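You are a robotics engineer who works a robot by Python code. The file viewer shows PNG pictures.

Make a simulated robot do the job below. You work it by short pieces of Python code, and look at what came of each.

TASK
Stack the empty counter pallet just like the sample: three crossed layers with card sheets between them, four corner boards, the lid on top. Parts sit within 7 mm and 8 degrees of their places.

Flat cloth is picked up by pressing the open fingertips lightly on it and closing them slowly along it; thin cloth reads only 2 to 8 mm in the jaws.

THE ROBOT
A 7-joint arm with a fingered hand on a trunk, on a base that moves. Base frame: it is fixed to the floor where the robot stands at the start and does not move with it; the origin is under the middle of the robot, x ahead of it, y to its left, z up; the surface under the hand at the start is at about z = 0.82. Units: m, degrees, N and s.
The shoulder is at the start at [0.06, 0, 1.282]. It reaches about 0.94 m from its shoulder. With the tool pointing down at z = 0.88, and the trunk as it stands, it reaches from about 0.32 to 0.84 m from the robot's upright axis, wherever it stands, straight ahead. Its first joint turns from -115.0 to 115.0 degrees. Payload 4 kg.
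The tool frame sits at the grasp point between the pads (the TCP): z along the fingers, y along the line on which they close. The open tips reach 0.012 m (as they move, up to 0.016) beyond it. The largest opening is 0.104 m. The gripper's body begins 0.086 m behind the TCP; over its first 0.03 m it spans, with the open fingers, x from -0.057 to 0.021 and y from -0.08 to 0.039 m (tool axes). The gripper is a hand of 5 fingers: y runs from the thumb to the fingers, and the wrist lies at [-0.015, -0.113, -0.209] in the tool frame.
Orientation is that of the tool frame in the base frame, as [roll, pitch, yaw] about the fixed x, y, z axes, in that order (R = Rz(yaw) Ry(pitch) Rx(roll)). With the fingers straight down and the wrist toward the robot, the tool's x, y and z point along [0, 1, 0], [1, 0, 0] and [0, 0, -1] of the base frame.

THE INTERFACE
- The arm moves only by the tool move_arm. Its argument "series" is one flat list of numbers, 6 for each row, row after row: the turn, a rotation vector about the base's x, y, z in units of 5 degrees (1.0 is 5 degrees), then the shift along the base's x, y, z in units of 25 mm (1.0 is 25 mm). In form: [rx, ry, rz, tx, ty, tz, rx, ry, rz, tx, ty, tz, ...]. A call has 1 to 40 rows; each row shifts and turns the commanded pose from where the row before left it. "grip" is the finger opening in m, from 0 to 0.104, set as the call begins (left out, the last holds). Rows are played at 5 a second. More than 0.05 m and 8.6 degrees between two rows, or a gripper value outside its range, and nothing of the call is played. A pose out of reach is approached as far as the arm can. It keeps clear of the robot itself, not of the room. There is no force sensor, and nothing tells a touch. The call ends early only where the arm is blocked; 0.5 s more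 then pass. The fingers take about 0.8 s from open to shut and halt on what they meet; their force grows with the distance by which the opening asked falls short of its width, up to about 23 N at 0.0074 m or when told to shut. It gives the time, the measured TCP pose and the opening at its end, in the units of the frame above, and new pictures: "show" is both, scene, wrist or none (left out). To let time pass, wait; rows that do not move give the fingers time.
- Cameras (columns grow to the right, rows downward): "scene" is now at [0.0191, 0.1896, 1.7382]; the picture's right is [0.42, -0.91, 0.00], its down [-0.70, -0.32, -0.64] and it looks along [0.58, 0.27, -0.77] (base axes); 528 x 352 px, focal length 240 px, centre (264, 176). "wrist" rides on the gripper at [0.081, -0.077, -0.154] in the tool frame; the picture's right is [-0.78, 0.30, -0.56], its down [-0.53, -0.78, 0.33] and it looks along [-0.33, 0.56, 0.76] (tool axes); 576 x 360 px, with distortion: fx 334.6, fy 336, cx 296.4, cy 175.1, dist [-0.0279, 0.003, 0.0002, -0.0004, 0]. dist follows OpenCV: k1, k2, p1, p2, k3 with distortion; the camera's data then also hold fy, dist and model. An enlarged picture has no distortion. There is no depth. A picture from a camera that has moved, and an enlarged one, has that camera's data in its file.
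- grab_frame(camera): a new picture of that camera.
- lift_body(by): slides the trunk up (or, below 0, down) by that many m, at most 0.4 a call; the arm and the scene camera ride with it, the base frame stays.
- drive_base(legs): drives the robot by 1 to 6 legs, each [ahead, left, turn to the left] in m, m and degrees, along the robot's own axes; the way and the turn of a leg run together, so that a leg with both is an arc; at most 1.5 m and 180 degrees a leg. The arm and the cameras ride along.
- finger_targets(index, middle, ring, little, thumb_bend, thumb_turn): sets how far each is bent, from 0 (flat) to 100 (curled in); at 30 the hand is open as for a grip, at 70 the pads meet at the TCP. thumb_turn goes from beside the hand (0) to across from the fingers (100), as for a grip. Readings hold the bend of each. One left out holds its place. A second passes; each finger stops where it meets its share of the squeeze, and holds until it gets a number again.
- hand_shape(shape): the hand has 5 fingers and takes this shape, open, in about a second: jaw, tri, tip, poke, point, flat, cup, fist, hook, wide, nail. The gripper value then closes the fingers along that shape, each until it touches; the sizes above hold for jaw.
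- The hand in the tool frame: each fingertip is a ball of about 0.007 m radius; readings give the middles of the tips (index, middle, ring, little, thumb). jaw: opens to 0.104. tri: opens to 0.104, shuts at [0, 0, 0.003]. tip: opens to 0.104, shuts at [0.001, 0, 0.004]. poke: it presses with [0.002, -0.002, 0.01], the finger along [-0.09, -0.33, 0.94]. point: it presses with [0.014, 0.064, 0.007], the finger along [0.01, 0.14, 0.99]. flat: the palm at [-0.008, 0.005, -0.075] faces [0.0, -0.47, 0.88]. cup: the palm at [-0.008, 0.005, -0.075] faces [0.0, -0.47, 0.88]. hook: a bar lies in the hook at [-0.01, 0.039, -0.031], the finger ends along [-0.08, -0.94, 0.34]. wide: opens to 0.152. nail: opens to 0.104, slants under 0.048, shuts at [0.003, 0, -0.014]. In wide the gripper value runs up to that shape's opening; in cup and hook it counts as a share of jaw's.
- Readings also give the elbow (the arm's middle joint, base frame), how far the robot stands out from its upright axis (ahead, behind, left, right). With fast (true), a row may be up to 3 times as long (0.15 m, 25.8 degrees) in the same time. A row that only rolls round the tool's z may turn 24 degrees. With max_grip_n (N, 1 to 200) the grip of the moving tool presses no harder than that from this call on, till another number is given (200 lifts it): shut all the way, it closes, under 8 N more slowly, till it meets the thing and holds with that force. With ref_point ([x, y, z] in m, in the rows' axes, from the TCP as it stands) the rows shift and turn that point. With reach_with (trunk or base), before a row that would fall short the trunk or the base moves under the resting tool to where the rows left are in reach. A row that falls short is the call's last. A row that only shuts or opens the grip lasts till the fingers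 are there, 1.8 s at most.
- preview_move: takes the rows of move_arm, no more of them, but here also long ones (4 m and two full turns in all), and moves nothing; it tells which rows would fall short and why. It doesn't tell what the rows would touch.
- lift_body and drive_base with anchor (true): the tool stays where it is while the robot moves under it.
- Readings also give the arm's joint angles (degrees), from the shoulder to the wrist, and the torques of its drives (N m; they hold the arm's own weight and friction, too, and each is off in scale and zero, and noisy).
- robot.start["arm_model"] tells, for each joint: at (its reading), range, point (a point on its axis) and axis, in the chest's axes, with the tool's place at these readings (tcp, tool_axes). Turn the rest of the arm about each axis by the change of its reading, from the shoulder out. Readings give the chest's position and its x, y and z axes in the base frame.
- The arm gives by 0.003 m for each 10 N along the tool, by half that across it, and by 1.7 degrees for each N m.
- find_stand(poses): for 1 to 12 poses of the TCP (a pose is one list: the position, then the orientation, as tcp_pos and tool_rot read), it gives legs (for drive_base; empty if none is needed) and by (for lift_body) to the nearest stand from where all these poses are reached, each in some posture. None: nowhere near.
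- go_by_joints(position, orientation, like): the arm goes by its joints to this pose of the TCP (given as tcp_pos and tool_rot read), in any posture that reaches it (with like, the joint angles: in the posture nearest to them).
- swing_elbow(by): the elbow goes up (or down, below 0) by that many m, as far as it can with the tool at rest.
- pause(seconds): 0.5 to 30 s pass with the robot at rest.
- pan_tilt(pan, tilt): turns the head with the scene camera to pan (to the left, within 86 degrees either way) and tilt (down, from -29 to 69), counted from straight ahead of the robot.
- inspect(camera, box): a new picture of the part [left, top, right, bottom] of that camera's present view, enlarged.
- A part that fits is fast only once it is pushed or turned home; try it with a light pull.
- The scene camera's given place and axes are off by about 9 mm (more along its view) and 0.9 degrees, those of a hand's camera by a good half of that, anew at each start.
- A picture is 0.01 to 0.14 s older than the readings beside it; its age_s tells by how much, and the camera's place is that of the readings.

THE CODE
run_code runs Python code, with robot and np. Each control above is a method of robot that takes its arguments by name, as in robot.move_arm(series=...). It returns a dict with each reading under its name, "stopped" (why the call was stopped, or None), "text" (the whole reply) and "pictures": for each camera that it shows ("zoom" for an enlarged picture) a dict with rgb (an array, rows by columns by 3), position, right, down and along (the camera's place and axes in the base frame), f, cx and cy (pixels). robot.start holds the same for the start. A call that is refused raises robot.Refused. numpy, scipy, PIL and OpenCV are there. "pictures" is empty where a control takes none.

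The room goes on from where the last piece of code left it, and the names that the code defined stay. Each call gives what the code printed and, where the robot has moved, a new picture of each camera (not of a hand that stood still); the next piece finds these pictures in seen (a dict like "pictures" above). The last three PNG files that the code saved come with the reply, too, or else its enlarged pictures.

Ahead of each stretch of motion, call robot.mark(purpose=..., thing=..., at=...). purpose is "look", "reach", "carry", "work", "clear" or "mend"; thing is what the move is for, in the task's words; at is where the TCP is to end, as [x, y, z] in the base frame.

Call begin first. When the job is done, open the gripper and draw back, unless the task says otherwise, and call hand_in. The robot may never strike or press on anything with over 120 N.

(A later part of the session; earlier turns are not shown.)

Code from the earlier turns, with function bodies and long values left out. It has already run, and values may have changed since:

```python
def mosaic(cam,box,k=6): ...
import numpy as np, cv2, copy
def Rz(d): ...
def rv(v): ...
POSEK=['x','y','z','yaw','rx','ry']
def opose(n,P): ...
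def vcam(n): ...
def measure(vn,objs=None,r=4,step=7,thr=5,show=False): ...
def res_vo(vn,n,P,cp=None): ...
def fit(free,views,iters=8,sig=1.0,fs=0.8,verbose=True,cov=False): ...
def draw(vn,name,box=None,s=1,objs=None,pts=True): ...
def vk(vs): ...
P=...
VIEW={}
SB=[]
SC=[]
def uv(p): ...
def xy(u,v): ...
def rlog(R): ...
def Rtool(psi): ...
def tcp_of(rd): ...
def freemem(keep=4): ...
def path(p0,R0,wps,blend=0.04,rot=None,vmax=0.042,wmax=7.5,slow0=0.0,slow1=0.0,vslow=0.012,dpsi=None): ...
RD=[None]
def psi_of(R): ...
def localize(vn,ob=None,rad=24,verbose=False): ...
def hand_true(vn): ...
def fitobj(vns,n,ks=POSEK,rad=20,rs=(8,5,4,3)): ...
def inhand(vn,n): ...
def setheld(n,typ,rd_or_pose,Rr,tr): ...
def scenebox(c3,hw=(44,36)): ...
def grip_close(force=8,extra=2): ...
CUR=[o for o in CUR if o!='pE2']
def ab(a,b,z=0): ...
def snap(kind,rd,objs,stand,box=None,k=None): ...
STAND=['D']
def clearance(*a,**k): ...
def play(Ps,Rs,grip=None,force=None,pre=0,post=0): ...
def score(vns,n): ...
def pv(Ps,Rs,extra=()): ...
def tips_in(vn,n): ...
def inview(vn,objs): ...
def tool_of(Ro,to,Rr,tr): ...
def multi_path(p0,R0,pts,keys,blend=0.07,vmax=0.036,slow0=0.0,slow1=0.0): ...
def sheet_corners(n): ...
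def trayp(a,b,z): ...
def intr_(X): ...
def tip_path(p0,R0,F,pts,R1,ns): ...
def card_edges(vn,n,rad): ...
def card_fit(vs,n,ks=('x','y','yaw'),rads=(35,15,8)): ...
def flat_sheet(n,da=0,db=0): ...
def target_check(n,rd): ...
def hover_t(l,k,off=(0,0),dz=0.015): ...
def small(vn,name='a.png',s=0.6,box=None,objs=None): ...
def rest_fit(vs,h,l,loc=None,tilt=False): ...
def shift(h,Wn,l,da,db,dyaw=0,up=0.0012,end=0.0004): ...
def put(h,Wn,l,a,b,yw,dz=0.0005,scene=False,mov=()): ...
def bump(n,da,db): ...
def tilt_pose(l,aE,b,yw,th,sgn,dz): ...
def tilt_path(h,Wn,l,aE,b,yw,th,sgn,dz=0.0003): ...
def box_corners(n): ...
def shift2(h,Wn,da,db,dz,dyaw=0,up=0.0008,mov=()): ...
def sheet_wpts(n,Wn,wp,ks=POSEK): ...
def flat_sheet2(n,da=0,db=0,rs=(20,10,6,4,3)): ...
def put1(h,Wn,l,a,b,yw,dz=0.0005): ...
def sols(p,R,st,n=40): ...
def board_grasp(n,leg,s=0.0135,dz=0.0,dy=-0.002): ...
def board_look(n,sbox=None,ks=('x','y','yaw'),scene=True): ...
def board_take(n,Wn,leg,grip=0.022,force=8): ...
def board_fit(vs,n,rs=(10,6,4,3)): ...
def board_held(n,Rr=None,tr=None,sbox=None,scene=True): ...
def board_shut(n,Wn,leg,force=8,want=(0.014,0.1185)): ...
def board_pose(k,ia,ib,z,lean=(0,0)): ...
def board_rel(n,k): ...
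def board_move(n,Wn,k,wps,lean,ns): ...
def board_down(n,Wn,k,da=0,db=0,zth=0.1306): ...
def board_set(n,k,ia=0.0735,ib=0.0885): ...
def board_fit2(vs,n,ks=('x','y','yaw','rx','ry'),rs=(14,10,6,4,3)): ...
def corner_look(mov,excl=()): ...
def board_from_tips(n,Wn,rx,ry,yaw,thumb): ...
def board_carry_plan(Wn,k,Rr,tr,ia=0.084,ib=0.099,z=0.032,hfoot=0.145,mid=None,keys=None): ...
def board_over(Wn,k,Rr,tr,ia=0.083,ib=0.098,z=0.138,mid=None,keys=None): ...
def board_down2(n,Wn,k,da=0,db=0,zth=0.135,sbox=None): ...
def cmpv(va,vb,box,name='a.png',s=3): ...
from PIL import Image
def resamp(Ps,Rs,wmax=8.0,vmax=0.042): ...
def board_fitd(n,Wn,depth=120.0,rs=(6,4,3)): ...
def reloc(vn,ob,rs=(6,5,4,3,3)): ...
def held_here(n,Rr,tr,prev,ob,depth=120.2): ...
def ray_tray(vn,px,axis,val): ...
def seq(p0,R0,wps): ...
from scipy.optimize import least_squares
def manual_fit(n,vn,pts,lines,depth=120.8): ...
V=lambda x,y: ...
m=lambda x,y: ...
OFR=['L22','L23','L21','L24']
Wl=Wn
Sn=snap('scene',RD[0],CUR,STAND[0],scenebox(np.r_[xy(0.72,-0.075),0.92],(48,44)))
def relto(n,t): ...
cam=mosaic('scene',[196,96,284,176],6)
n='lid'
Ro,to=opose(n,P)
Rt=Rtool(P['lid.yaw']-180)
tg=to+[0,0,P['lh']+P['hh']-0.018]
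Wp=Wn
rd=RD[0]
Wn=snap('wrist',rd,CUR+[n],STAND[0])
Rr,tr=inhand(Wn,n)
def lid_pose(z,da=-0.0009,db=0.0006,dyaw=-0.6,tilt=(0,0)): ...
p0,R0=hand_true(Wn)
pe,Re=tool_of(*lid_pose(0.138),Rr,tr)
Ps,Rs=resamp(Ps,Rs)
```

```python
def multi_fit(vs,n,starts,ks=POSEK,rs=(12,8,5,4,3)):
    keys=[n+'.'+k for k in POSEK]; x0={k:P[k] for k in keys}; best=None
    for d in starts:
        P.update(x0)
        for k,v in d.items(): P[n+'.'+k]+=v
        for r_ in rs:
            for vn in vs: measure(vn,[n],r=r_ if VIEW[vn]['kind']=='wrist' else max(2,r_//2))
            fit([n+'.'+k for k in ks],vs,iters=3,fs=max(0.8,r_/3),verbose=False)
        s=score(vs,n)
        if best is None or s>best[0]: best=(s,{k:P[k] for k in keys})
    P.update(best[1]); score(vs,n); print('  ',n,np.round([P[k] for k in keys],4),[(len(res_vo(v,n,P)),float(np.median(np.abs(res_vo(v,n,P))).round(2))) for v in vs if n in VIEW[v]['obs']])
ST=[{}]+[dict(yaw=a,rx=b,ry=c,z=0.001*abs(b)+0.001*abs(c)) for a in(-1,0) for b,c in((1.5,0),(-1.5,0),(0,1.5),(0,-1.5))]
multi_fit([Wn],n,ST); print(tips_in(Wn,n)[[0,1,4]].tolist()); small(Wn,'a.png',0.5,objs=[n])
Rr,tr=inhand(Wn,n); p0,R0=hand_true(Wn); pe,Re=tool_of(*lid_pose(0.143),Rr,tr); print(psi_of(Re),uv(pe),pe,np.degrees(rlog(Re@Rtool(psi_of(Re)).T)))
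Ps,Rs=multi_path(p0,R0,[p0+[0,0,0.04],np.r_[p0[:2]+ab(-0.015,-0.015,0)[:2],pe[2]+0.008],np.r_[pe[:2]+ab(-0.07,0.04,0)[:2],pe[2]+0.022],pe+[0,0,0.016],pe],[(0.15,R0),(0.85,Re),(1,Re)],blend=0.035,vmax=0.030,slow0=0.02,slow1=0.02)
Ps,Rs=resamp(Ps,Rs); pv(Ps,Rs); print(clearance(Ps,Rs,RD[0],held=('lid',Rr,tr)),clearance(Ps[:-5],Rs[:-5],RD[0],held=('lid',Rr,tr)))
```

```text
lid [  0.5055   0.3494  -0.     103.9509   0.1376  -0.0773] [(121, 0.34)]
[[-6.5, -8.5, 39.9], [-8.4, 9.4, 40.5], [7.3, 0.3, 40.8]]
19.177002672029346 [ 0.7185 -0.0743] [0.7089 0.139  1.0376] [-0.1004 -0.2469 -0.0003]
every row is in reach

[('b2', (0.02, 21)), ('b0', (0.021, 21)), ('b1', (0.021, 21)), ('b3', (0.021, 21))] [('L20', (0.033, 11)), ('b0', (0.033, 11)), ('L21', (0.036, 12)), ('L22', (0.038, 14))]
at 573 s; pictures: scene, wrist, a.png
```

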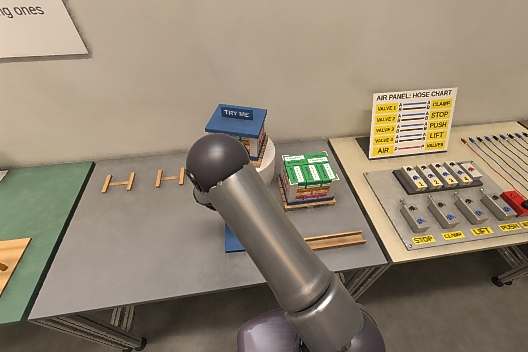

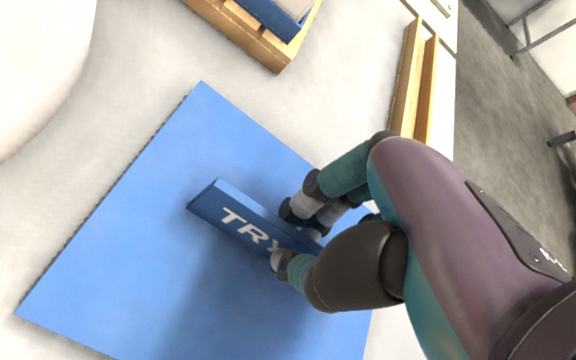

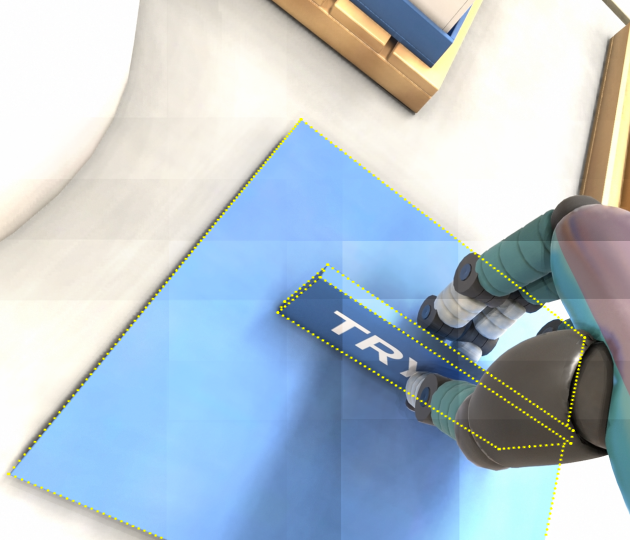

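```python
robot.mark(purpose='carry',thing='lid',at=[float(x) for x in tool_of(*lid_pose(0.111),Rr,tr)[0]])
Wp=Wn; rd=play(Ps[:5],Rs[:5],post=1); print(rd['joint torques'])
setheld(n,'lid',rd,Rr,tr); Wn=snap('wrist',rd,CUR+[n],STAND[0]); VIEW[Wn]['objs']=inview(Wn,CUR+[n])
localize(Wn,[o for o in VIEW[Wn]['objs'] if o in ('tray','L00','L01','L03','L13','L10','L20')]); setheld(n,'lid',hand_true(Wn),Rr,tr)
multi_fit([Wn],n,[{}]+[dict(rx=b,ry=c) for b,c in((2,0),(-2,0),(0,2),(0,-2))]); print(tips_in(Wn,n)[[0,1,4]].tolist()); small(Wn,'a.png',0.5,objs=[n,'tray'])
```

```text
t 574.2 rows 5 err mm [-0.3 -1.1  1.2] deg [ 0.1  -0.03  0.03] open 0.0003 q [-34.2, 48.9, -7.6, 92.4, -30.1, 61.7, 138.3]
[1.01, -24.6, -3.0, -3.82, -0.59, 0.65, -0.19]
W224 coarse (array([-2,  7]), np.float64(0.85)) corr [ 0.69 -1.   -1.17  0.15  0.   -0.06]
   lid [  0.505    0.3477   0.0587 104.688    1.5136  -1.3606] [(120, 0.26)]
[[-7.1, -8.1, 39.9], [-7.3, 6.8, 40.2], [8.7, 0.2, 41.5]]
at 574 s; pictures: scene, wrist, a.png
```

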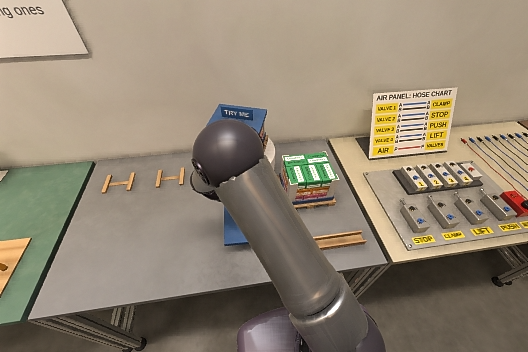

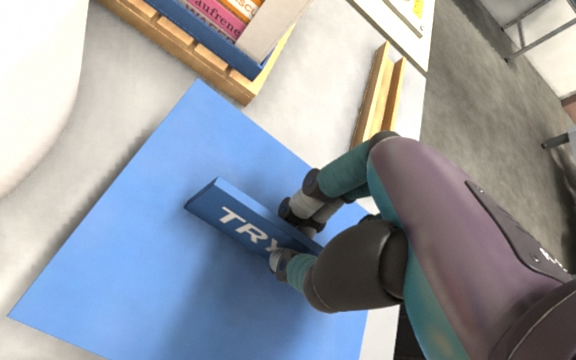

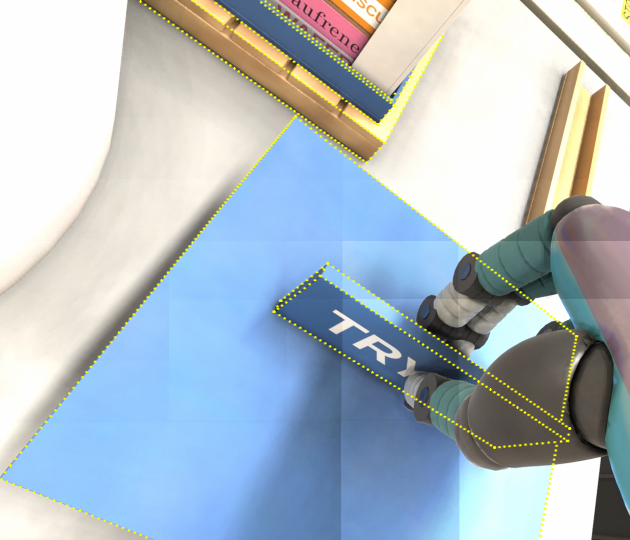

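```python
Rr,tr=inhand(Wn,n); p0,R0=hand_true(Wn); pe,Re=tool_of(*lid_pose(0.140),Rr,tr); print(psi_of(Re),uv(pe),pe)
Ps,Rs=multi_path(p0,R0,[np.r_[p0[:2]+ab(-0.012,-0.012,0)[:2],pe[2]+0.011],np.r_[pe[:2]+ab(-0.07,0.04,0)[:2],pe[2]+0.024],pe+[0,0,0.018],pe],[(0.85,Re),(1,Re)],blend=0.035,vmax=0.030,slow0=0.015,slow1=0.02)
Ps,Rs=resamp(Ps,Rs); pv(Ps,Rs); cl=clearance(Ps[:-4],Rs[:-4],RD[0],held=('lid',Rr,tr)); print(cl); assert cl[0][1][0]>0.02
rd=play(Ps,Rs,post=1); print(rd['elbow'])
def lid_look(Rr,tr,scene=True):
    rd=RD[0]; setheld(n,'lid',rd,Rr,tr); ob=list(dict.fromkeys(CUR+[n]))
    Wn=snap('wrist',rd,ob,STAND[0]); VIEW[Wn]['objs']=inview(Wn,ob); fx=[o for o in CUR if o not in SB+SC+['s1','s2b','b0','b1','b2','b3',n]]
    localize(Wn,inview(Wn,fx)); setheld(n,'lid',hand_true(Wn),Rr,tr)
    multi_fit([Wn],n,[{}]+[dict(rx=b,ry=c) for b,c in((1.5,0),(-1.5,0),(0,1.5),(0,-1.5))]); vs=[Wn]; print('  wrist',lid_rel())
    if scene:
        Sn=snap('scene',rd,ob,STAND[0],scenebox(np.r_[xy(0.74,-0.03),0.95],(56,56))); VIEW[Sn]['objs']=inview(Sn,ob); localize(Sn,inview(Sn,fx)); vs.append(Sn)
        multi_fit(vs,n,[{}],rs=(6,4,3)); print('  both',lid_rel())
    freemem(); return vs
def lid_rel():
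    Ro,to=opose('lid',P); Rt_,_=opose('tray',P); M=Rt_.T@Ro
    C=intr_(np.array([[sx*P['la']/2,sy*P['lb']/2,0] for sx in(1,-1) for sy in(1,-1)])@Ro.T+to)
    return 'centre',np.round(intr_(to)[0],1).tolist(),'yaw %.2f'%((P['lid.yaw']-P['tray.yaw']+90)%180-90),'corner z',[(int(np.sign(c[0])),int(np.sign(c[1])),round(float(c[2]),1)) for c in C]
vs=lid_look(Rr,tr); draw(vs[0],'a.png',s=0.6); draw(vs[1],'b.png',s=1.3,objs=[n,'tray','Slid','Stray'])
```

```text
18.55172547272201 [ 0.7186 -0.0752] [0.7092 0.1382 1.0346]
every row is in reach

[('b0', (0.032, 8)), ('L20', (0.033, 8)), ('L21', (0.034, 10)), ('L22', (0.037, 11))]
t 579.2 rows 19 err mm [ 1.9  1.4 -1.6] deg [0.27 0.02 0.09] open 0.0004 q [40.8, 40.2, 32.0, 91.7, -24.3, 17.1, -2.9]
[0.3225, 0.0112, 1.4408]
W225 coarse (array([1, 1]), np.float64(0.79)) corr [-0.2   0.02  0.32  0.09  0.03 -0.03]
   lid [   0.7101    0.1386    0.1696 -164.1653   -0.0345   -0.2358] [(120, 0.23)]
  wrist ('centre', [0.6, -0.2, 138.7], 'yaw -1.13', 'corner z', [(-1, -1, 138.6), (-1, 1, 138.3), (1, -1, 139.2), (1, 1, 138.9)])
S226 coarse (array([-1, -1]), np.float64(0.72)) corr [ 0.29 -0.18 -0.13 -0.04  0.   -0.03]
   lid [   0.7102    0.1387    0.1693 -164.1206    0.0428   -0.2544] [(120, 0.29), (214, 0.35)]
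  both ('centre', [0.7, -0.1, 138.5], 'yaw -1.08', 'corner z', [(-1, -1, 138.2), (-1, 1, 138.1), (1, -1, 138.9), (1, 1, 138.8)])
at 579 s; pictures: scene, wrist, a.png, b.png
```

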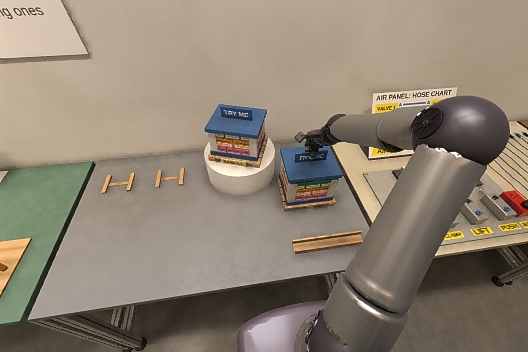

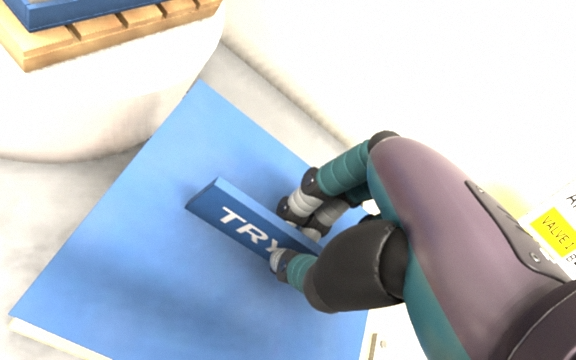

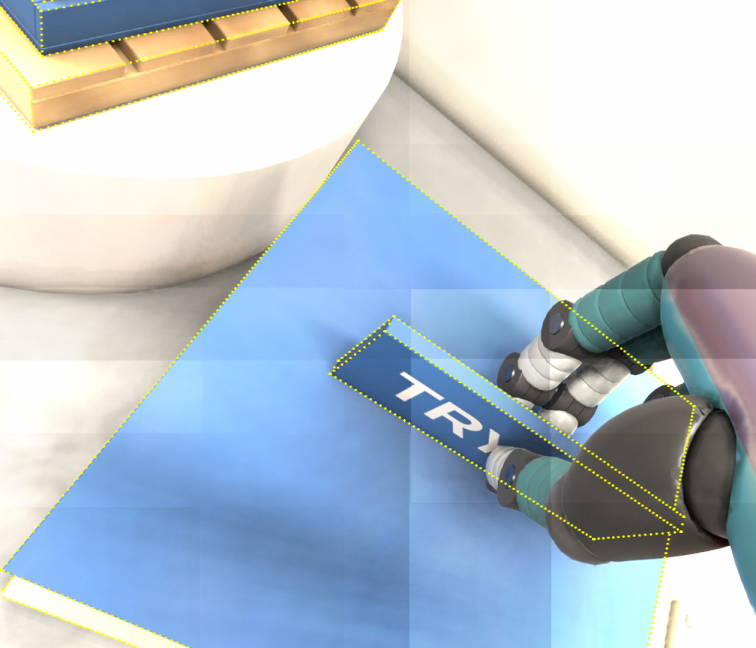

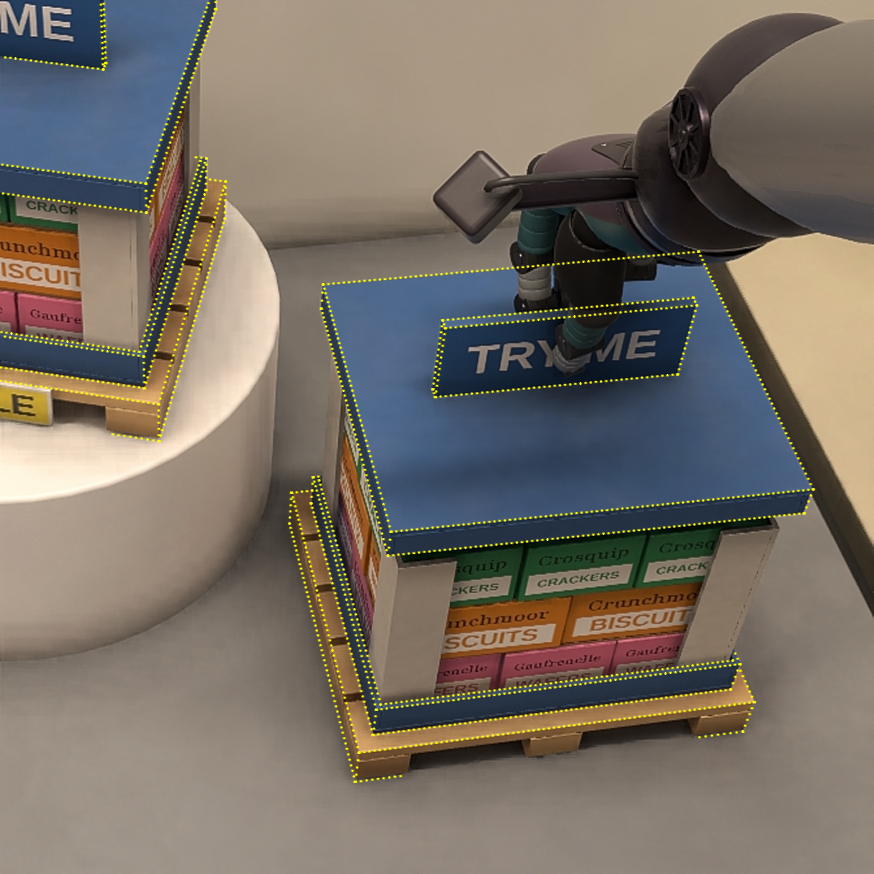

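```python
Wn=vs[0]; Rr,tr=inhand(Wn,n); p0,R0=hand_true(Wn); pe,Re=tool_of(*lid_pose(0.127),Rr,tr); w=np.degrees(rlog(Re@R0.T)); print((pe-p0)*1000,w)
Ps=np.array([p0,p0+(pe-p0)*[1,1,0.5],pe]); Rs=[R0,Re,Re]
rd=play(Ps,Rs,post=1); tq0=rd['joint torques']
vs=lid_look(Rr,tr); draw(vs[1],'b.png',s=1.6,box=[200,170,660,640],objs=[])
```

```text
[ -1.5238   0.2372 -11.5135] [-0.0439  0.2542  0.4826]
t 579.9 rows 3 err mm [ 0.1 -0.3  0.4] deg [-0.    0.02  0.02] open 0.0004 q [40.7, 41.1, 31.6, 92.2, -24.7, 15.8, -3.3]
W227 coarse (array([-3, -4]), np.float64(0.76)) corr [ 0.92  0.71 -0.44 -0.02  0.   -0.07]
   lid [   0.708     0.1385    0.1592 -163.6926   -0.1461   -0.0458] [(125, 0.2)]
  wrist ('centre', [-1.4, 0.4, 128.4], 'yaw -0.65', 'corner z', [(-1, -1, 128.6), (-1, 1, 128.1), (1, -1, 128.7), (1, 1, 128.1)])
S228 coarse (array([-1, -1]), np.float64(0.72)) corr [ 0.21 -0.17 -0.09 -0.04  0.01 -0.03]
   lid [   0.7081    0.1387    0.1589 -163.6576   -0.0171   -0.0814] [(124, 0.3), (217, 0.36)]
  both ('centre', [-1.3, 0.5, 128.1], 'yaw -0.62', 'corner z', [(-1, -1, 128.0), (-1, 1, 127.9), (1, -1, 128.2), (1, 1, 128.1)])
at 580 s; pictures: scene, wrist, b.png
```

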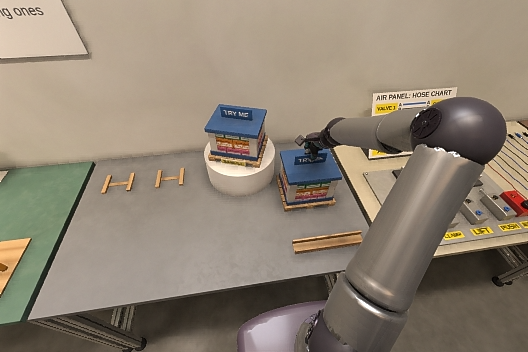

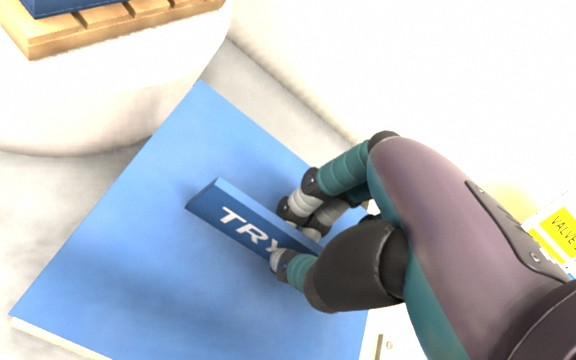

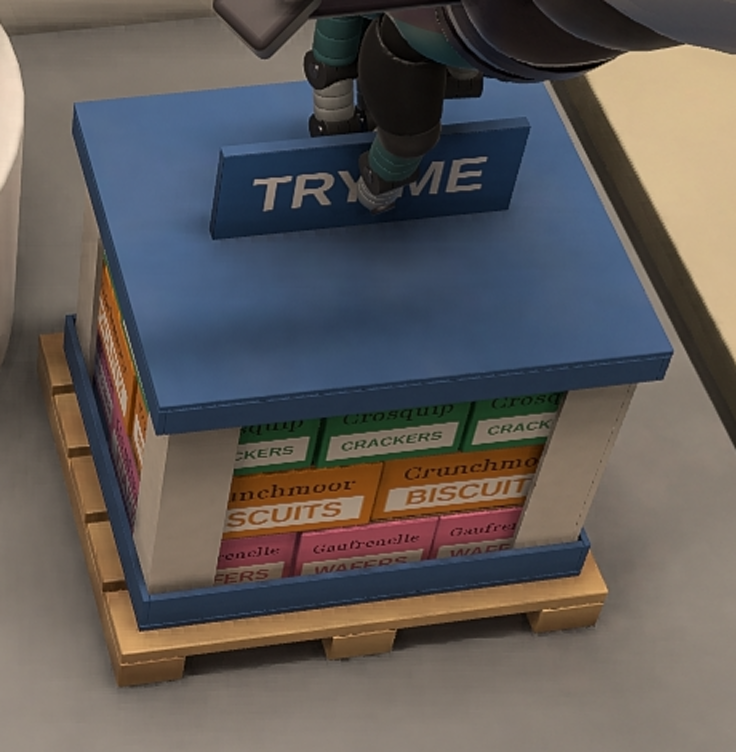

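```python
Wn=vs[0]; Rr,tr=inhand(Wn,n); p0,R0=tcp_of(RD[0])
Ps=np.array([p0+ab(0.0002*s,0,-0.011*s) for s in (0,0.3,0.55,0.8,1)])
rd=play(Ps,[R0]*5,post=1); print(tq0,rd['joint torques'])
vs=lid_look(Rr,tr); print(tips_in(vs[0],n)[[0,1,4]].tolist()); draw(vs[1],'b.png',s=1.6,box=[200,170,660,640],objs=[])
```

```text
t 581.1 rows 5 err mm [-0.7  0.  -0.5] deg [ 0.07 -0.19  0.01] open 0.0003 q [40.1, 42.0, 30.6, 92.7, -25.0, 14.2, -3.0]
[0.63, -22.6, 2.45, -5.85, -0.06, -0.52, -0.08] [0.76, -22.51, 2.46, -5.19, -0.04, -0.39, -0.18]
W229 coarse (array([-7,  2]), np.float64(0.84)) corr [ 0.97 -0.2   0.02  0.07  0.05 -0.03]
   lid [   0.7093    0.1372    0.1488 -165.2349   -0.9697   -3.4165] [(123, 0.2)]
  wrist ('centre', [-0.6, -1.3, 118.0], 'yaw -2.20', 'corner z', [(-1, -1, 116.6), (-1, 1, 110.4), (1, -1, 125.5), (1, 1, 119.3)])
S230 coarse (array([-1, -1]), np.float64(0.7)) corr [ 0.22 -0.05 -0.12 -0.03  0.   -0.03]
   lid [   0.7095    0.1373    0.1484 -165.2096   -0.8334   -3.4235] [(123, 0.31), (213, 0.29)]
  both ('centre', [-0.4, -1.2, 117.6], 'yaw -2.17', 'corner z', [(-1, -1, 116.0), (-1, 1, 110.2), (1, -1, 125.0), (1, 1, 119.2)])
[[-7.0, -8.9, 40.1], [-7.6, 8.5, 41.0], [8.6, 0.7, 42.1]]
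at 581 s; pictures: scene, wrist, b.png
```

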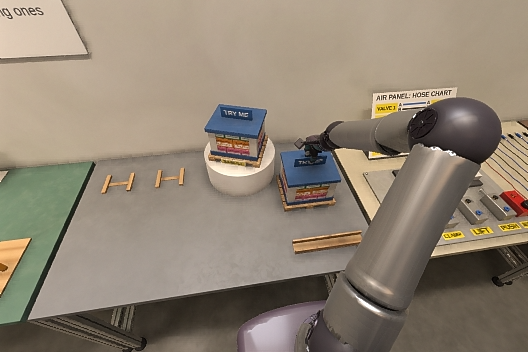

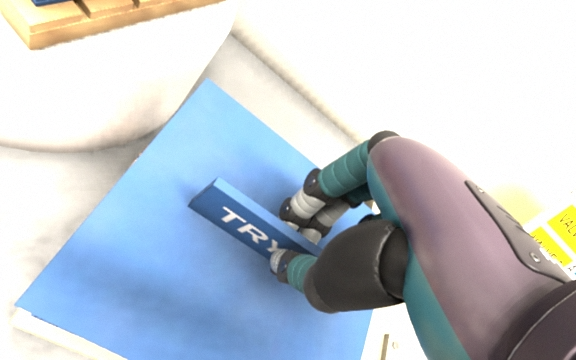

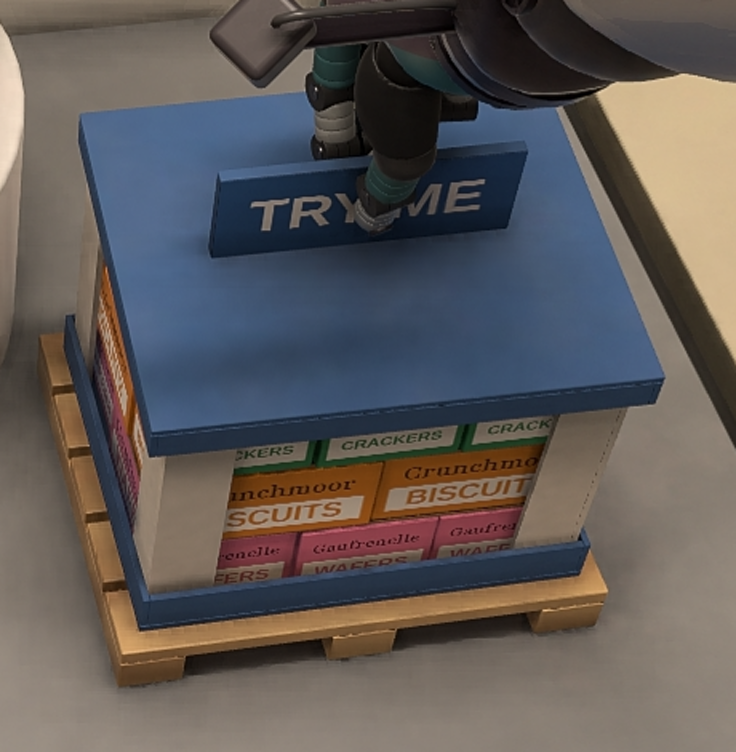

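```python
draw('S221','a.png',s=8,box=[345,100,435,170],objs=[])
draw('W193','b.png',s=3,box=[200,0,460,200],objs=[])
draw('S230','c.png',s=4,box=[260,380,640,560],objs=[])
```

```text
at 581 s; pictures: a.png, b.png, c.png
```

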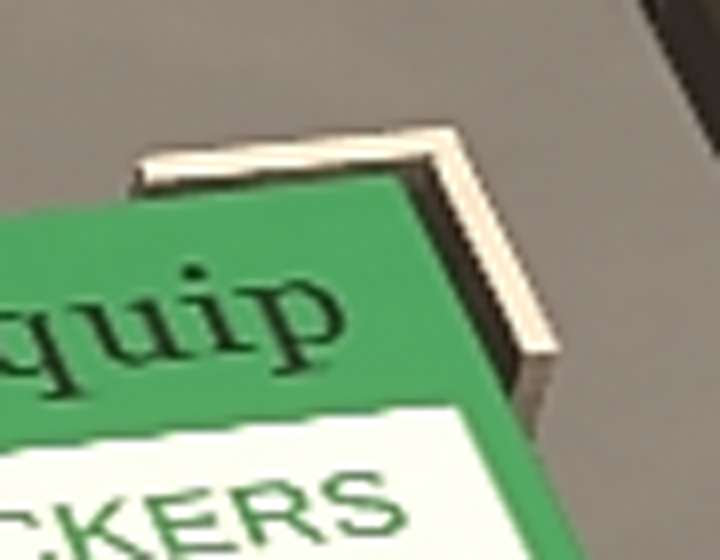

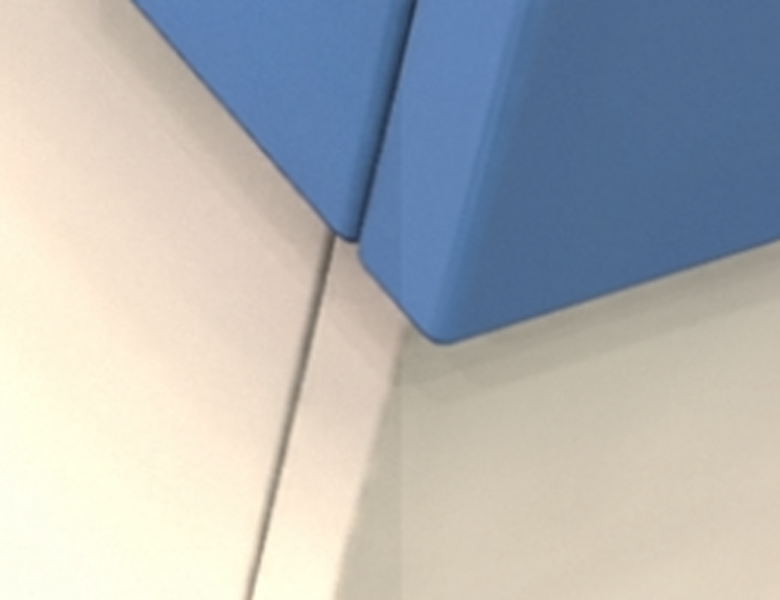

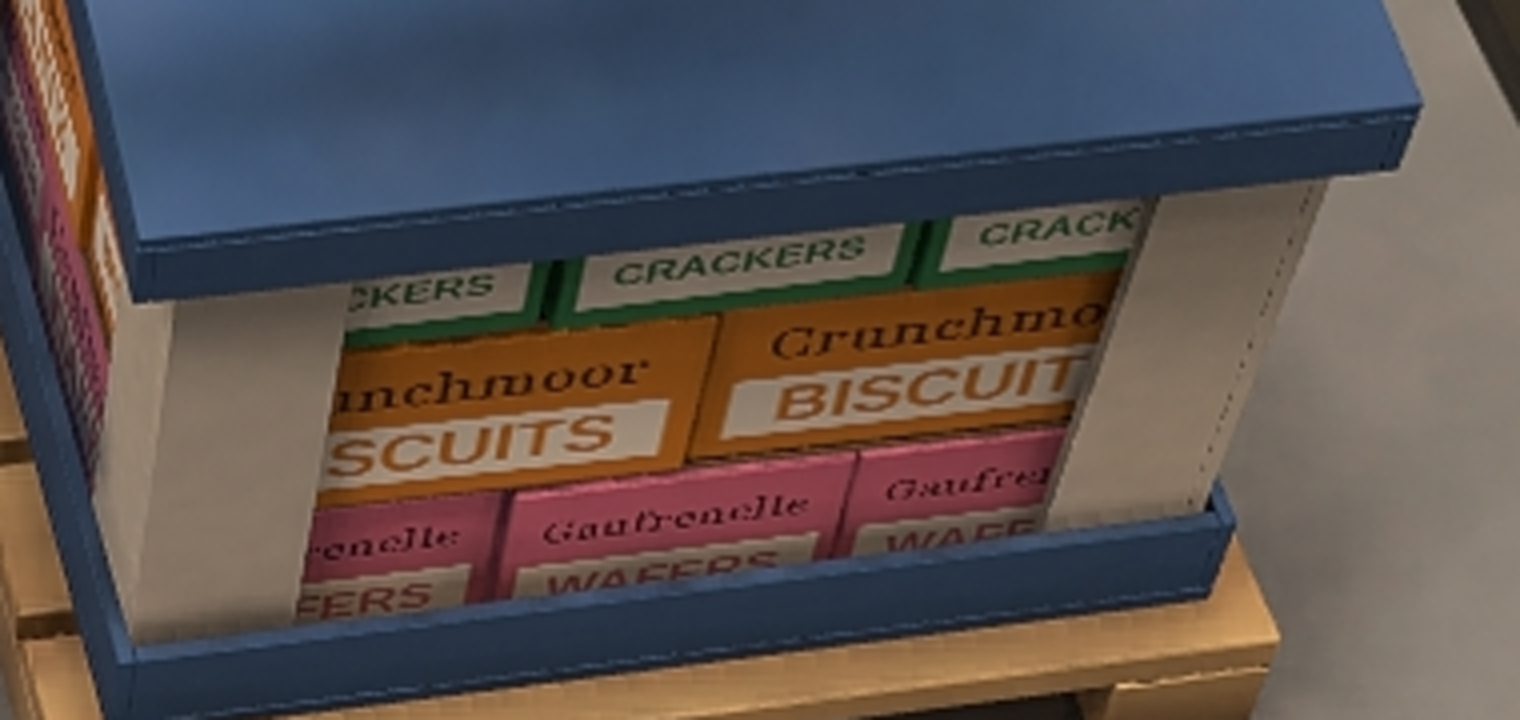

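```python
m=lambda x,y:(345+x/8,100+y/8)
for nm,px in (('outer',(455,127)),('back end',(138,158)),('right end',(560,351)),('inner',(432,155)),('green',(398,174))):
    print(nm,ray_tray('S221',m(*px),2,123.2))
# wall thickness on the sample lid
c=vcam('W193'); Ro,to=opose('Slid',P)
def ray_obj(vn,px,n,axis,val,x0):
    c=vcam(vn); Ro,to=opose(n,P)
    def X(x):
        q=list(x); q.insert(axis,val); return np.array(q)
    s=least_squares(lambda x:c.proj(Ro@X(x)/1000+to)[0]-np.array(px),x0); return np.round(X(s.x),1)
for px in ((345,243),(360,250),(440,347)):
    print(px,ray_obj('W193',(200+px[0]/3,px[1]/3),'Slid',2,0,[-80,-95]))
# b2 against the green box, from the hand camera with the green boxes where the scene camera found them
for vn,ob in (('W219',OFR),('W211',['L23','L22','tray'])):
    reloc(vn,ob)
print('W219 inner',ray_tray('W219',(464/2.5,280+139/2.5),2,123.2),'green',ray_tray('W219',(452/2.5,280+190/2.5),2,123.4))
print('W211 outer',ray_tray('W211',(450+544/1.6,650+138/1.6),2,123.2),'right end',ray_tray('W211',(450+714/1.6,650+227/1.6),2,123.2),'back end',ray_tray('W211',(450+468/1.6,650+356/1.6),2,123.2))
print('b3 right end outer',ray_tray('W219',(640+380/3,670+126/3),2,123.2),'front end outer',ray_tray('W219',(640+527/3,670+712/3),2,123.2))
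```

```text
outer [ 76.3 -92.5 123.2]
back end [ 76.5 -64.4 123.2]
right end [ 48.1 -92.1 123.2]
inner [ 73.2 -89.4 123.2]
green [ 71.3 -85.7 123.2]
(345, 243) [-83.  -95.2   0. ]
(360, 250) [-82.8 -95.5   0. ]
(440, 347) [-82.9 -98.4   0. ]
W219 corr [-1.51 -1.2   2.01  0.16 -0.02  0.07] [('L22', 121, 0.47), ('L23', 117, 0.47), ('L21', 45, 0.28), ('L24', 9, 2.11)]
W211 corr [-0.26 -0.66  0.55  0.08  0.01 -0.05] [('L23', 60, 0.16), ('L22', 12, 0.08), ('tray', 58, 0.32)]
W219 inner [ 73.5 -89.2 123.2] green [ 71.3 -85.5 123.4]
W211 outer [ 76.8 -92.1 123.2] right end [ 49.3 -91.9 123.2] back end [ 76.9 -64.4 123.2]
b3 right end outer [-50.2 -90.9 123.2] front end outer [-77.3 -63.4 123.2]
at 581 s; pictures: none, as the robot has not moved
```

```python
Wn=vs[0]; Rr,tr=inhand(Wn,n); p0,R0=tcp_of(RD[0])
robot.mark(purpose='mend',thing='lid',at=[float(x) for x in p0+[0,0,0.011]])
Ps=np.array([p0+[0,0,0.011*s] for s in (0,0.45,1)])
rd=play(Ps,[R0]*3,post=1)
vs=lid_look(Rr,tr); print(tips_in(vs[0],n)[[0,1,4]].tolist()); draw(vs[1],'b.png',s=1.6,box=[200,170,660,640],objs=[n])
```

```text
t 581.9 rows 3 err mm [-1.4  0.4 -1.8] deg [ 0.06  0.13 -0.  ] open 0.0003 q [40.6, 41.0, 31.5, 92.4, -24.5, 15.6, -3.4]
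W231 coarse (array([ 3, -3]), np.float64(0.79)) corr [-0.46  0.46  0.35 -0.05 -0.04 -0.01]
   lid [   0.7091    0.1377    0.1579 -165.6329   -1.0024   -2.2344] [(120, 0.19)]
  wrist ('centre', [-0.6, -0.8, 127.1], 'yaw -2.59', 'corner z', [(-1, -1, 126.9), (-1, 1, 121.7), (1, -1, 132.5), (1, 1, 127.2)])
S232 coarse (array([-1, -1]), np.float64(0.72)) corr [ 0.22 -0.2  -0.11 -0.04  0.   -0.03]
   lid [   0.7091    0.1377    0.1579 -165.6441   -0.9816   -2.2703] [(121, 0.19), (213, 0.23)]
  both ('centre', [-0.6, -0.7, 127.0], 'yaw -2.61', 'corner z', [(-1, -1, 126.8), (-1, 1, 121.6), (1, -1, 132.5), (1, 1, 127.3)])
[[-7.0, -8.9, 39.9], [-7.7, 8.4, 40.9], [8.5, 0.8, 41.7]]
at 582 s; pictures: scene, wrist, b.png
```

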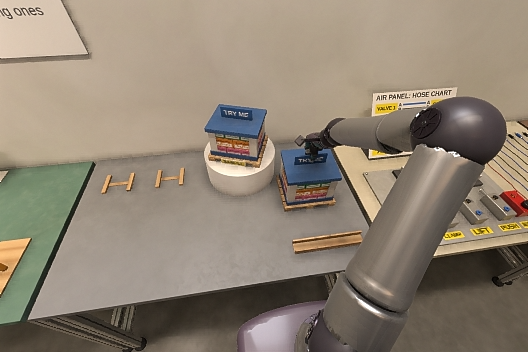

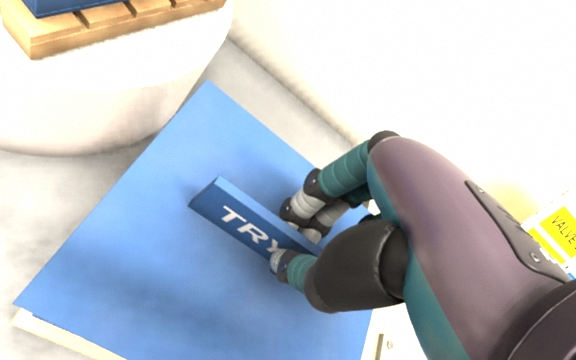

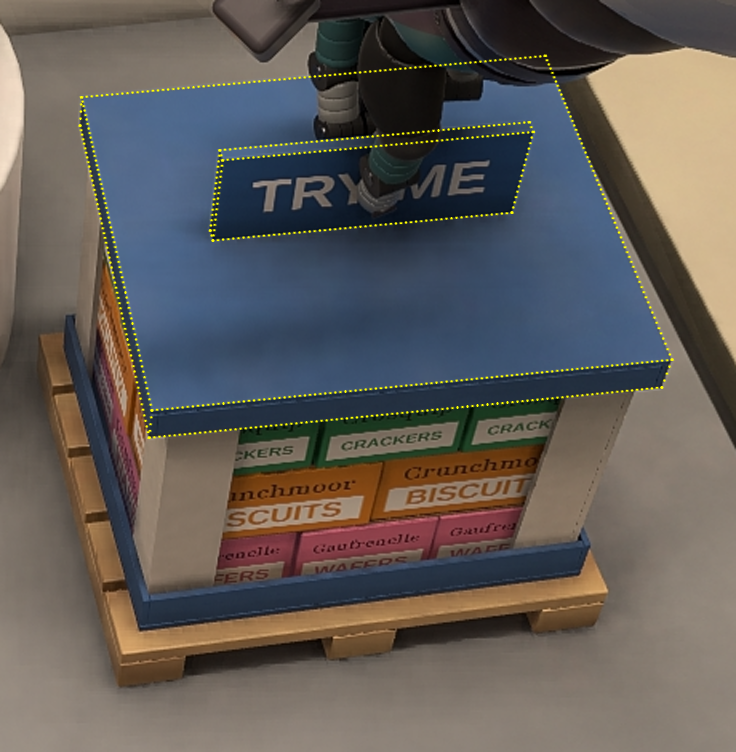

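```python
draw('S221','a.png',s=8,box=[420,240,500,305],objs=[])
draw('S221','b.png',s=8,box=[165,270,245,330],objs=[])
draw('S221','c.png',s=8,box=[125,125,205,185],objs=[])
```

```text
at 582 s; pictures: a.png, b.png, c.png
```

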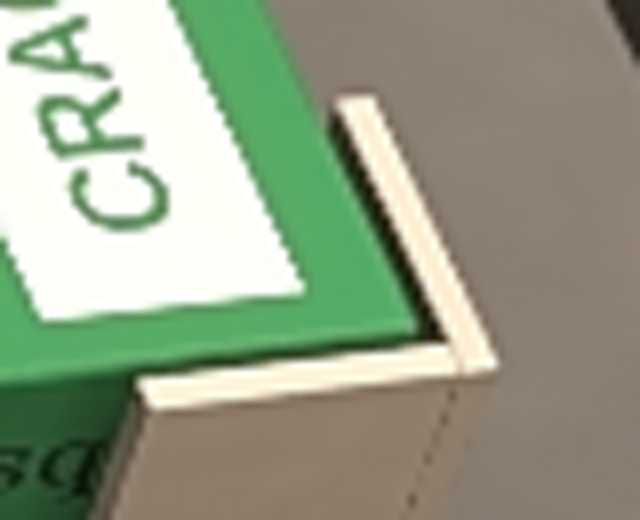

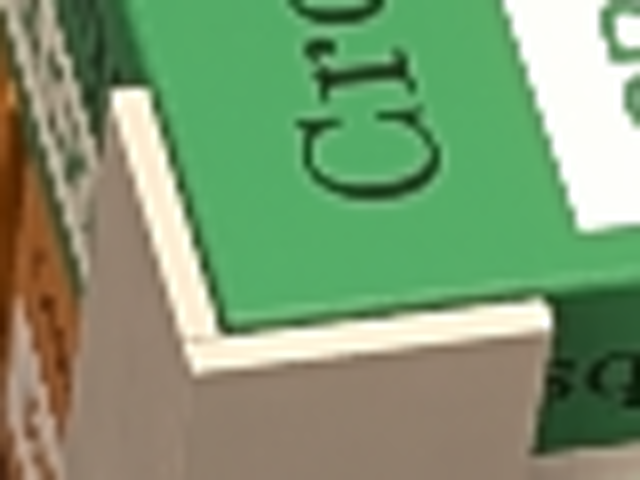

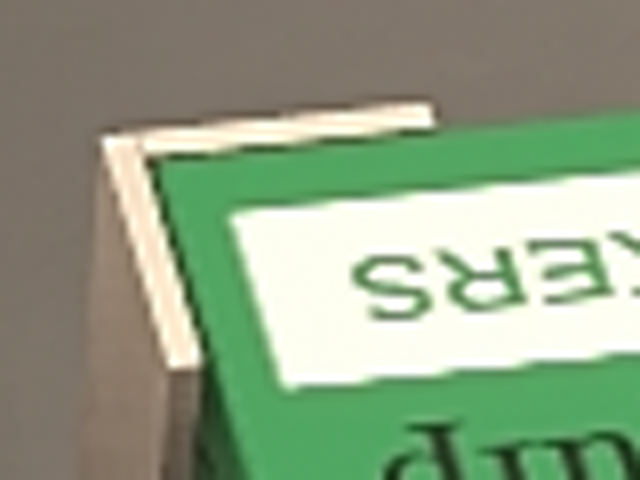

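```python
for nm,(l,t),pxs in (('FR',(420,240),[(499,366),(149,411),(374,94)]),('FL',(165,270),[(196,375),(551,330),(111,91)]),('BL',(125,125),[(101,138),(431,101),(167,368)])):
    print(nm,[ray_tray('S221',(l+x/8,t+y/8),2,123.2)[:2].tolist() for x,y in pxs])
Wn=vs[0]; Rr,tr=inhand(Wn,n); p0,R0=hand_true(Wn)
def lid_corners(Ro,to,inner=True):
    w=0.003 if inner else 0
    return np.round(intr_(np.array([[sx*(P['la']/2-w),sy*(P['lb']/2-w),0] for sx in(1,-1) for sy in(1,-1)])@Ro.T+to),1).tolist()
A=lid_pose(0.1305,0.001,0.0003,-0.3,(0,1.0)); B=lid_pose(0.129,0.003,0.0003,0,(0,2.8)); C=lid_pose(0.123,0.003,0.0003,0,(0,2.8))
for X in (A,B,C): print(lid_corners(*X), (tool_of(*X,Rr,tr)[0]-p0)*1000,np.degrees(rlog(tool_of(*X,Rr,tr)[1]@R0.T)))
wp=[tool_of(*X,Rr,tr) for X in (A,B)]; pc,Rc=tool_of(*C,Rr,tr)
Ps=np.array([p0]+[w[0] for w in wp]+[(wp[1][0]+pc)/2,pc]); Rs=[R0]+[w[1] for w in wp]+[Rc,Rc]; pv(Ps,Rs); print(clearance(Ps,Rs,RD[0]))
```

```text
FR [[-79.8, -90.7], [-80.2, -62.5], [-51.3, -91.3]]
FL [[-77.4, 92.6], [-77.0, 65.2], [-48.7, 92.5]]
BL [[77.1, 91.9], [77.4, 63.5], [49.2, 92.2]]
[[-79.9, -94.7, 131.9], [-78.9, 96.2, 131.9], [80.9, -95.6, 129.1], [81.9, 95.3, 129.1]] [3.6943 0.9686 3.4313] [0.6633 3.252  2.2922]
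[[-77.3, -95.1, 132.9], [-77.3, 95.7, 132.9], [83.3, -95.1, 125.1], [83.3, 95.7, 125.1]] [6.9378 1.9641 1.8497] [0.1739 4.9884 2.5675]
[[-77.3, -95.1, 126.9], [-77.3, 95.7, 126.9], [83.3, -95.1, 119.1], [83.3, 95.7, 119.1]] [ 6.9378  1.9641 -4.1503] [0.1739 4.9884 2.5675]
every row is in reach

[('L21', (0.031, 4)), ('L24', (0.031, 4)), ('L23', (0.032, 4)), ('L20', (0.037, 4))]
at 582 s; pictures: scene, wrist
```

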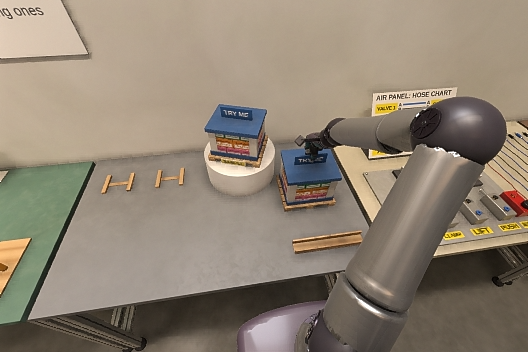

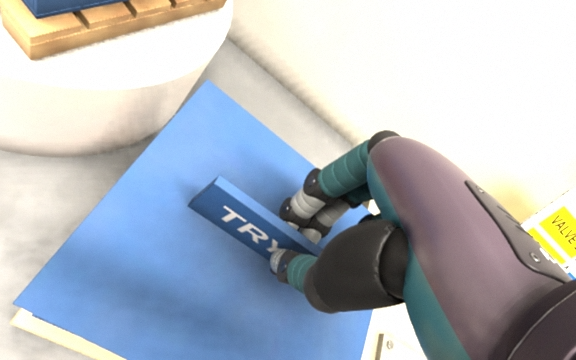

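```python
robot.mark(purpose='carry',thing='lid',at=[float(x) for x in tool_of(*lid_pose(0.111),Rr,tr)[0]])
rd=play(Ps,Rs,post=1); print(rd['joint torques'])
vs=lid_look(Rr,tr); print(lid_corners(*opose(n,P)),tips_in(vs[0],n)[[0,1,4]].tolist()); draw(vs[1],'b.png',s=1.6,box=[200,170,660,640],objs=[])
```

```text
t 583.1 rows 5 err mm [-1.6  0.  -1.1] deg [ 0.05  0.15 -0.27] open 0.0003 q [42.2, 45.3, 35.6, 86.0, -23.6, 24.9, -7.8]
[0.85, -23.8, 3.72, -5.62, -0.01, -0.43, -0.16]
W233 coarse (array([-1,  4]), np.float64(0.81)) corr [ 0.24 -0.38  0.1   0.06 -0.01 -0.02]
   lid [   0.7111    0.1389    0.1539 -162.7197   -0.6507    2.8199] [(122, 0.23)]
  wrist ('centre', [1.7, -0.2, 123.1], 'yaw 0.32', 'corner z', [(-1, -1, 126.9), (-1, 1, 127.7), (1, -1, 118.5), (1, 1, 119.3)])
S234 coarse (array([-1, -1]), np.float64(0.72)) corr [ 0.26 -0.21 -0.15 -0.04 -0.   -0.03]
   lid [   0.7111    0.1388    0.1543 -162.7233   -0.7919    2.7783] [(121, 0.27), (224, 0.22)]
  both ('centre', [1.6, -0.3, 123.5], 'yaw 0.31', 'corner z', [(-1, -1, 127.6), (-1, 1, 127.8), (1, -1, 119.2), (1, 1, 119.4)])
[[-78.2, -96.1, 127.4], [-79.2, 94.7, 127.7], [82.5, -95.2, 119.3], [81.5, 95.6, 119.6]] [[-7.2, -9.0, 39.6], [-7.7, 8.3, 40.6], [7.8, 1.6, 40.7]]
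at 583 s; pictures: scene, wrist, b.png
```

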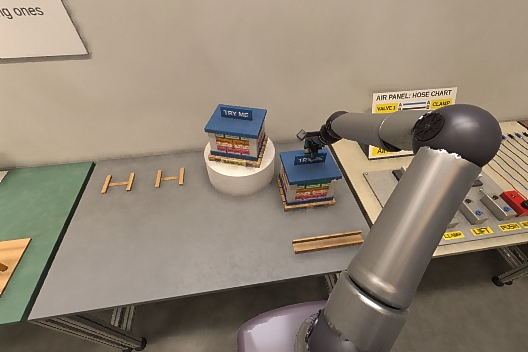

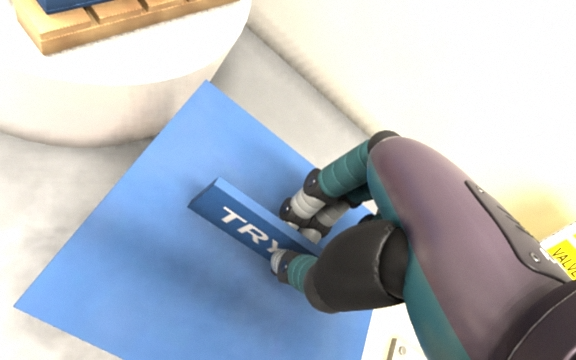

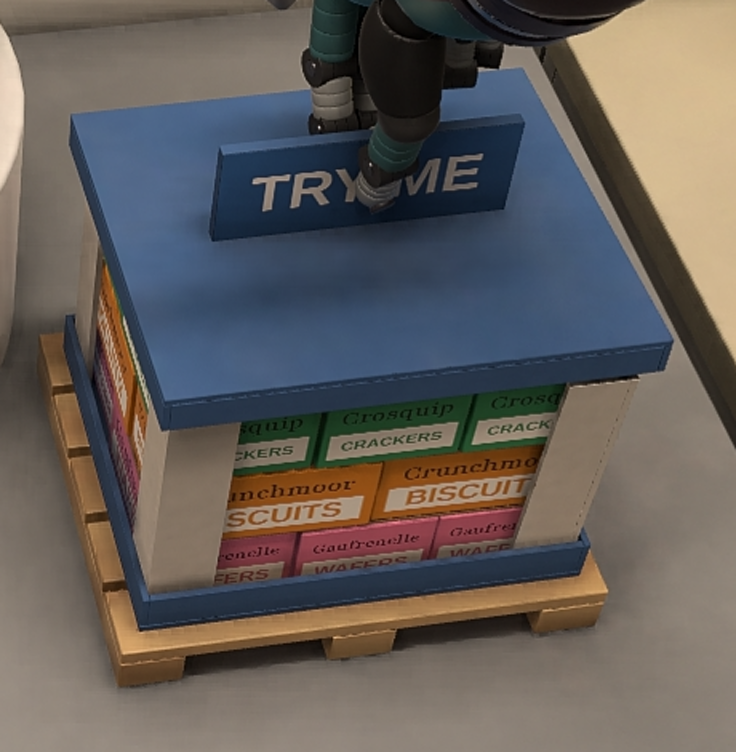

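```python
Wn=vs[0]; Rr,tr=inhand(Wn,n); p0,R0=hand_true(Wn)
X=[lid_pose(0.1225,-0.0015,0.0003,-0.7,(0,2.8)),lid_pose(0.1212,-0.0016,0.0003,-0.7,(0,2.0)),lid_pose(0.1195,-0.0016,0.0003,-0.7,(0,1.0)),lid_pose(0.1178,-0.0015,0.0003,-0.7,(0,0.0))]
wp=[tool_of(*x,Rr,tr) for x in X]
Ps=np.array([p0,wp[0][0]]+[w[0] for w in wp]); Rs=[R0,wp[0][1]]+[w[1] for w in wp]
rd=play(Ps,Rs,post=1); print(rd['joint torques'])
vs=lid_look(Rr,tr); print(lid_corners(*opose(n,P)),tips_in(vs[0],n)[[0,1,4]].tolist()); draw(vs[1],'b.png',s=1.6,box=[200,170,660,640],objs=[])
```

```text
t 584.5 rows 6 err mm [-0.8  1.2  0.9] deg [ 0.16  0.24 -0.01] open 0.0003 q [42.9, 44.0, 34.7, 89.9, -23.8, 19.1, -6.5]
[0.97, -22.82, 3.38, -5.79, 0.12, -0.45, -0.25]
W235 coarse (array([ 6, -2]), np.float64(0.77)) corr [-0.68  0.48  0.06 -0.01 -0.04 -0.08]
   lid [   0.7083    0.1394    0.1487 -163.6663    0.1216    0.1546] [(120, 0.21)]
  wrist ('centre', [-0.9, 1.1, 117.9], 'yaw -0.63', 'corner z', [(-1, -1, 117.8), (-1, 1, 118.3), (1, -1, 117.4), (1, 1, 118.0)])
S236 coarse (array([ 0, -1]), np.float64(0.71)) corr [ 0.22 -0.19 -0.13 -0.04  0.   -0.03]
   lid [   0.7076    0.139     0.1504 -163.6605   -0.2106    0.2125] [(116, 0.48), (223, 0.43)]
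  both ('centre', [-1.7, 0.9, 119.6], 'yaw -0.62', 'corner z', [(-1, -1, 120.2), (-1, 1, 119.7), (1, -1, 119.4), (1, 1, 119.0)])
[[-83.1, -93.6, 120.2], [-81.1, 97.2, 119.7], [77.7, -95.4, 119.4], [79.8, 95.5, 119.0]] [[-7.8, -9.0, 38.4], [-8.3, 8.3, 39.3], [7.2, 1.5, 39.4]]
at 585 s; pictures: scene, wrist, b.png
```

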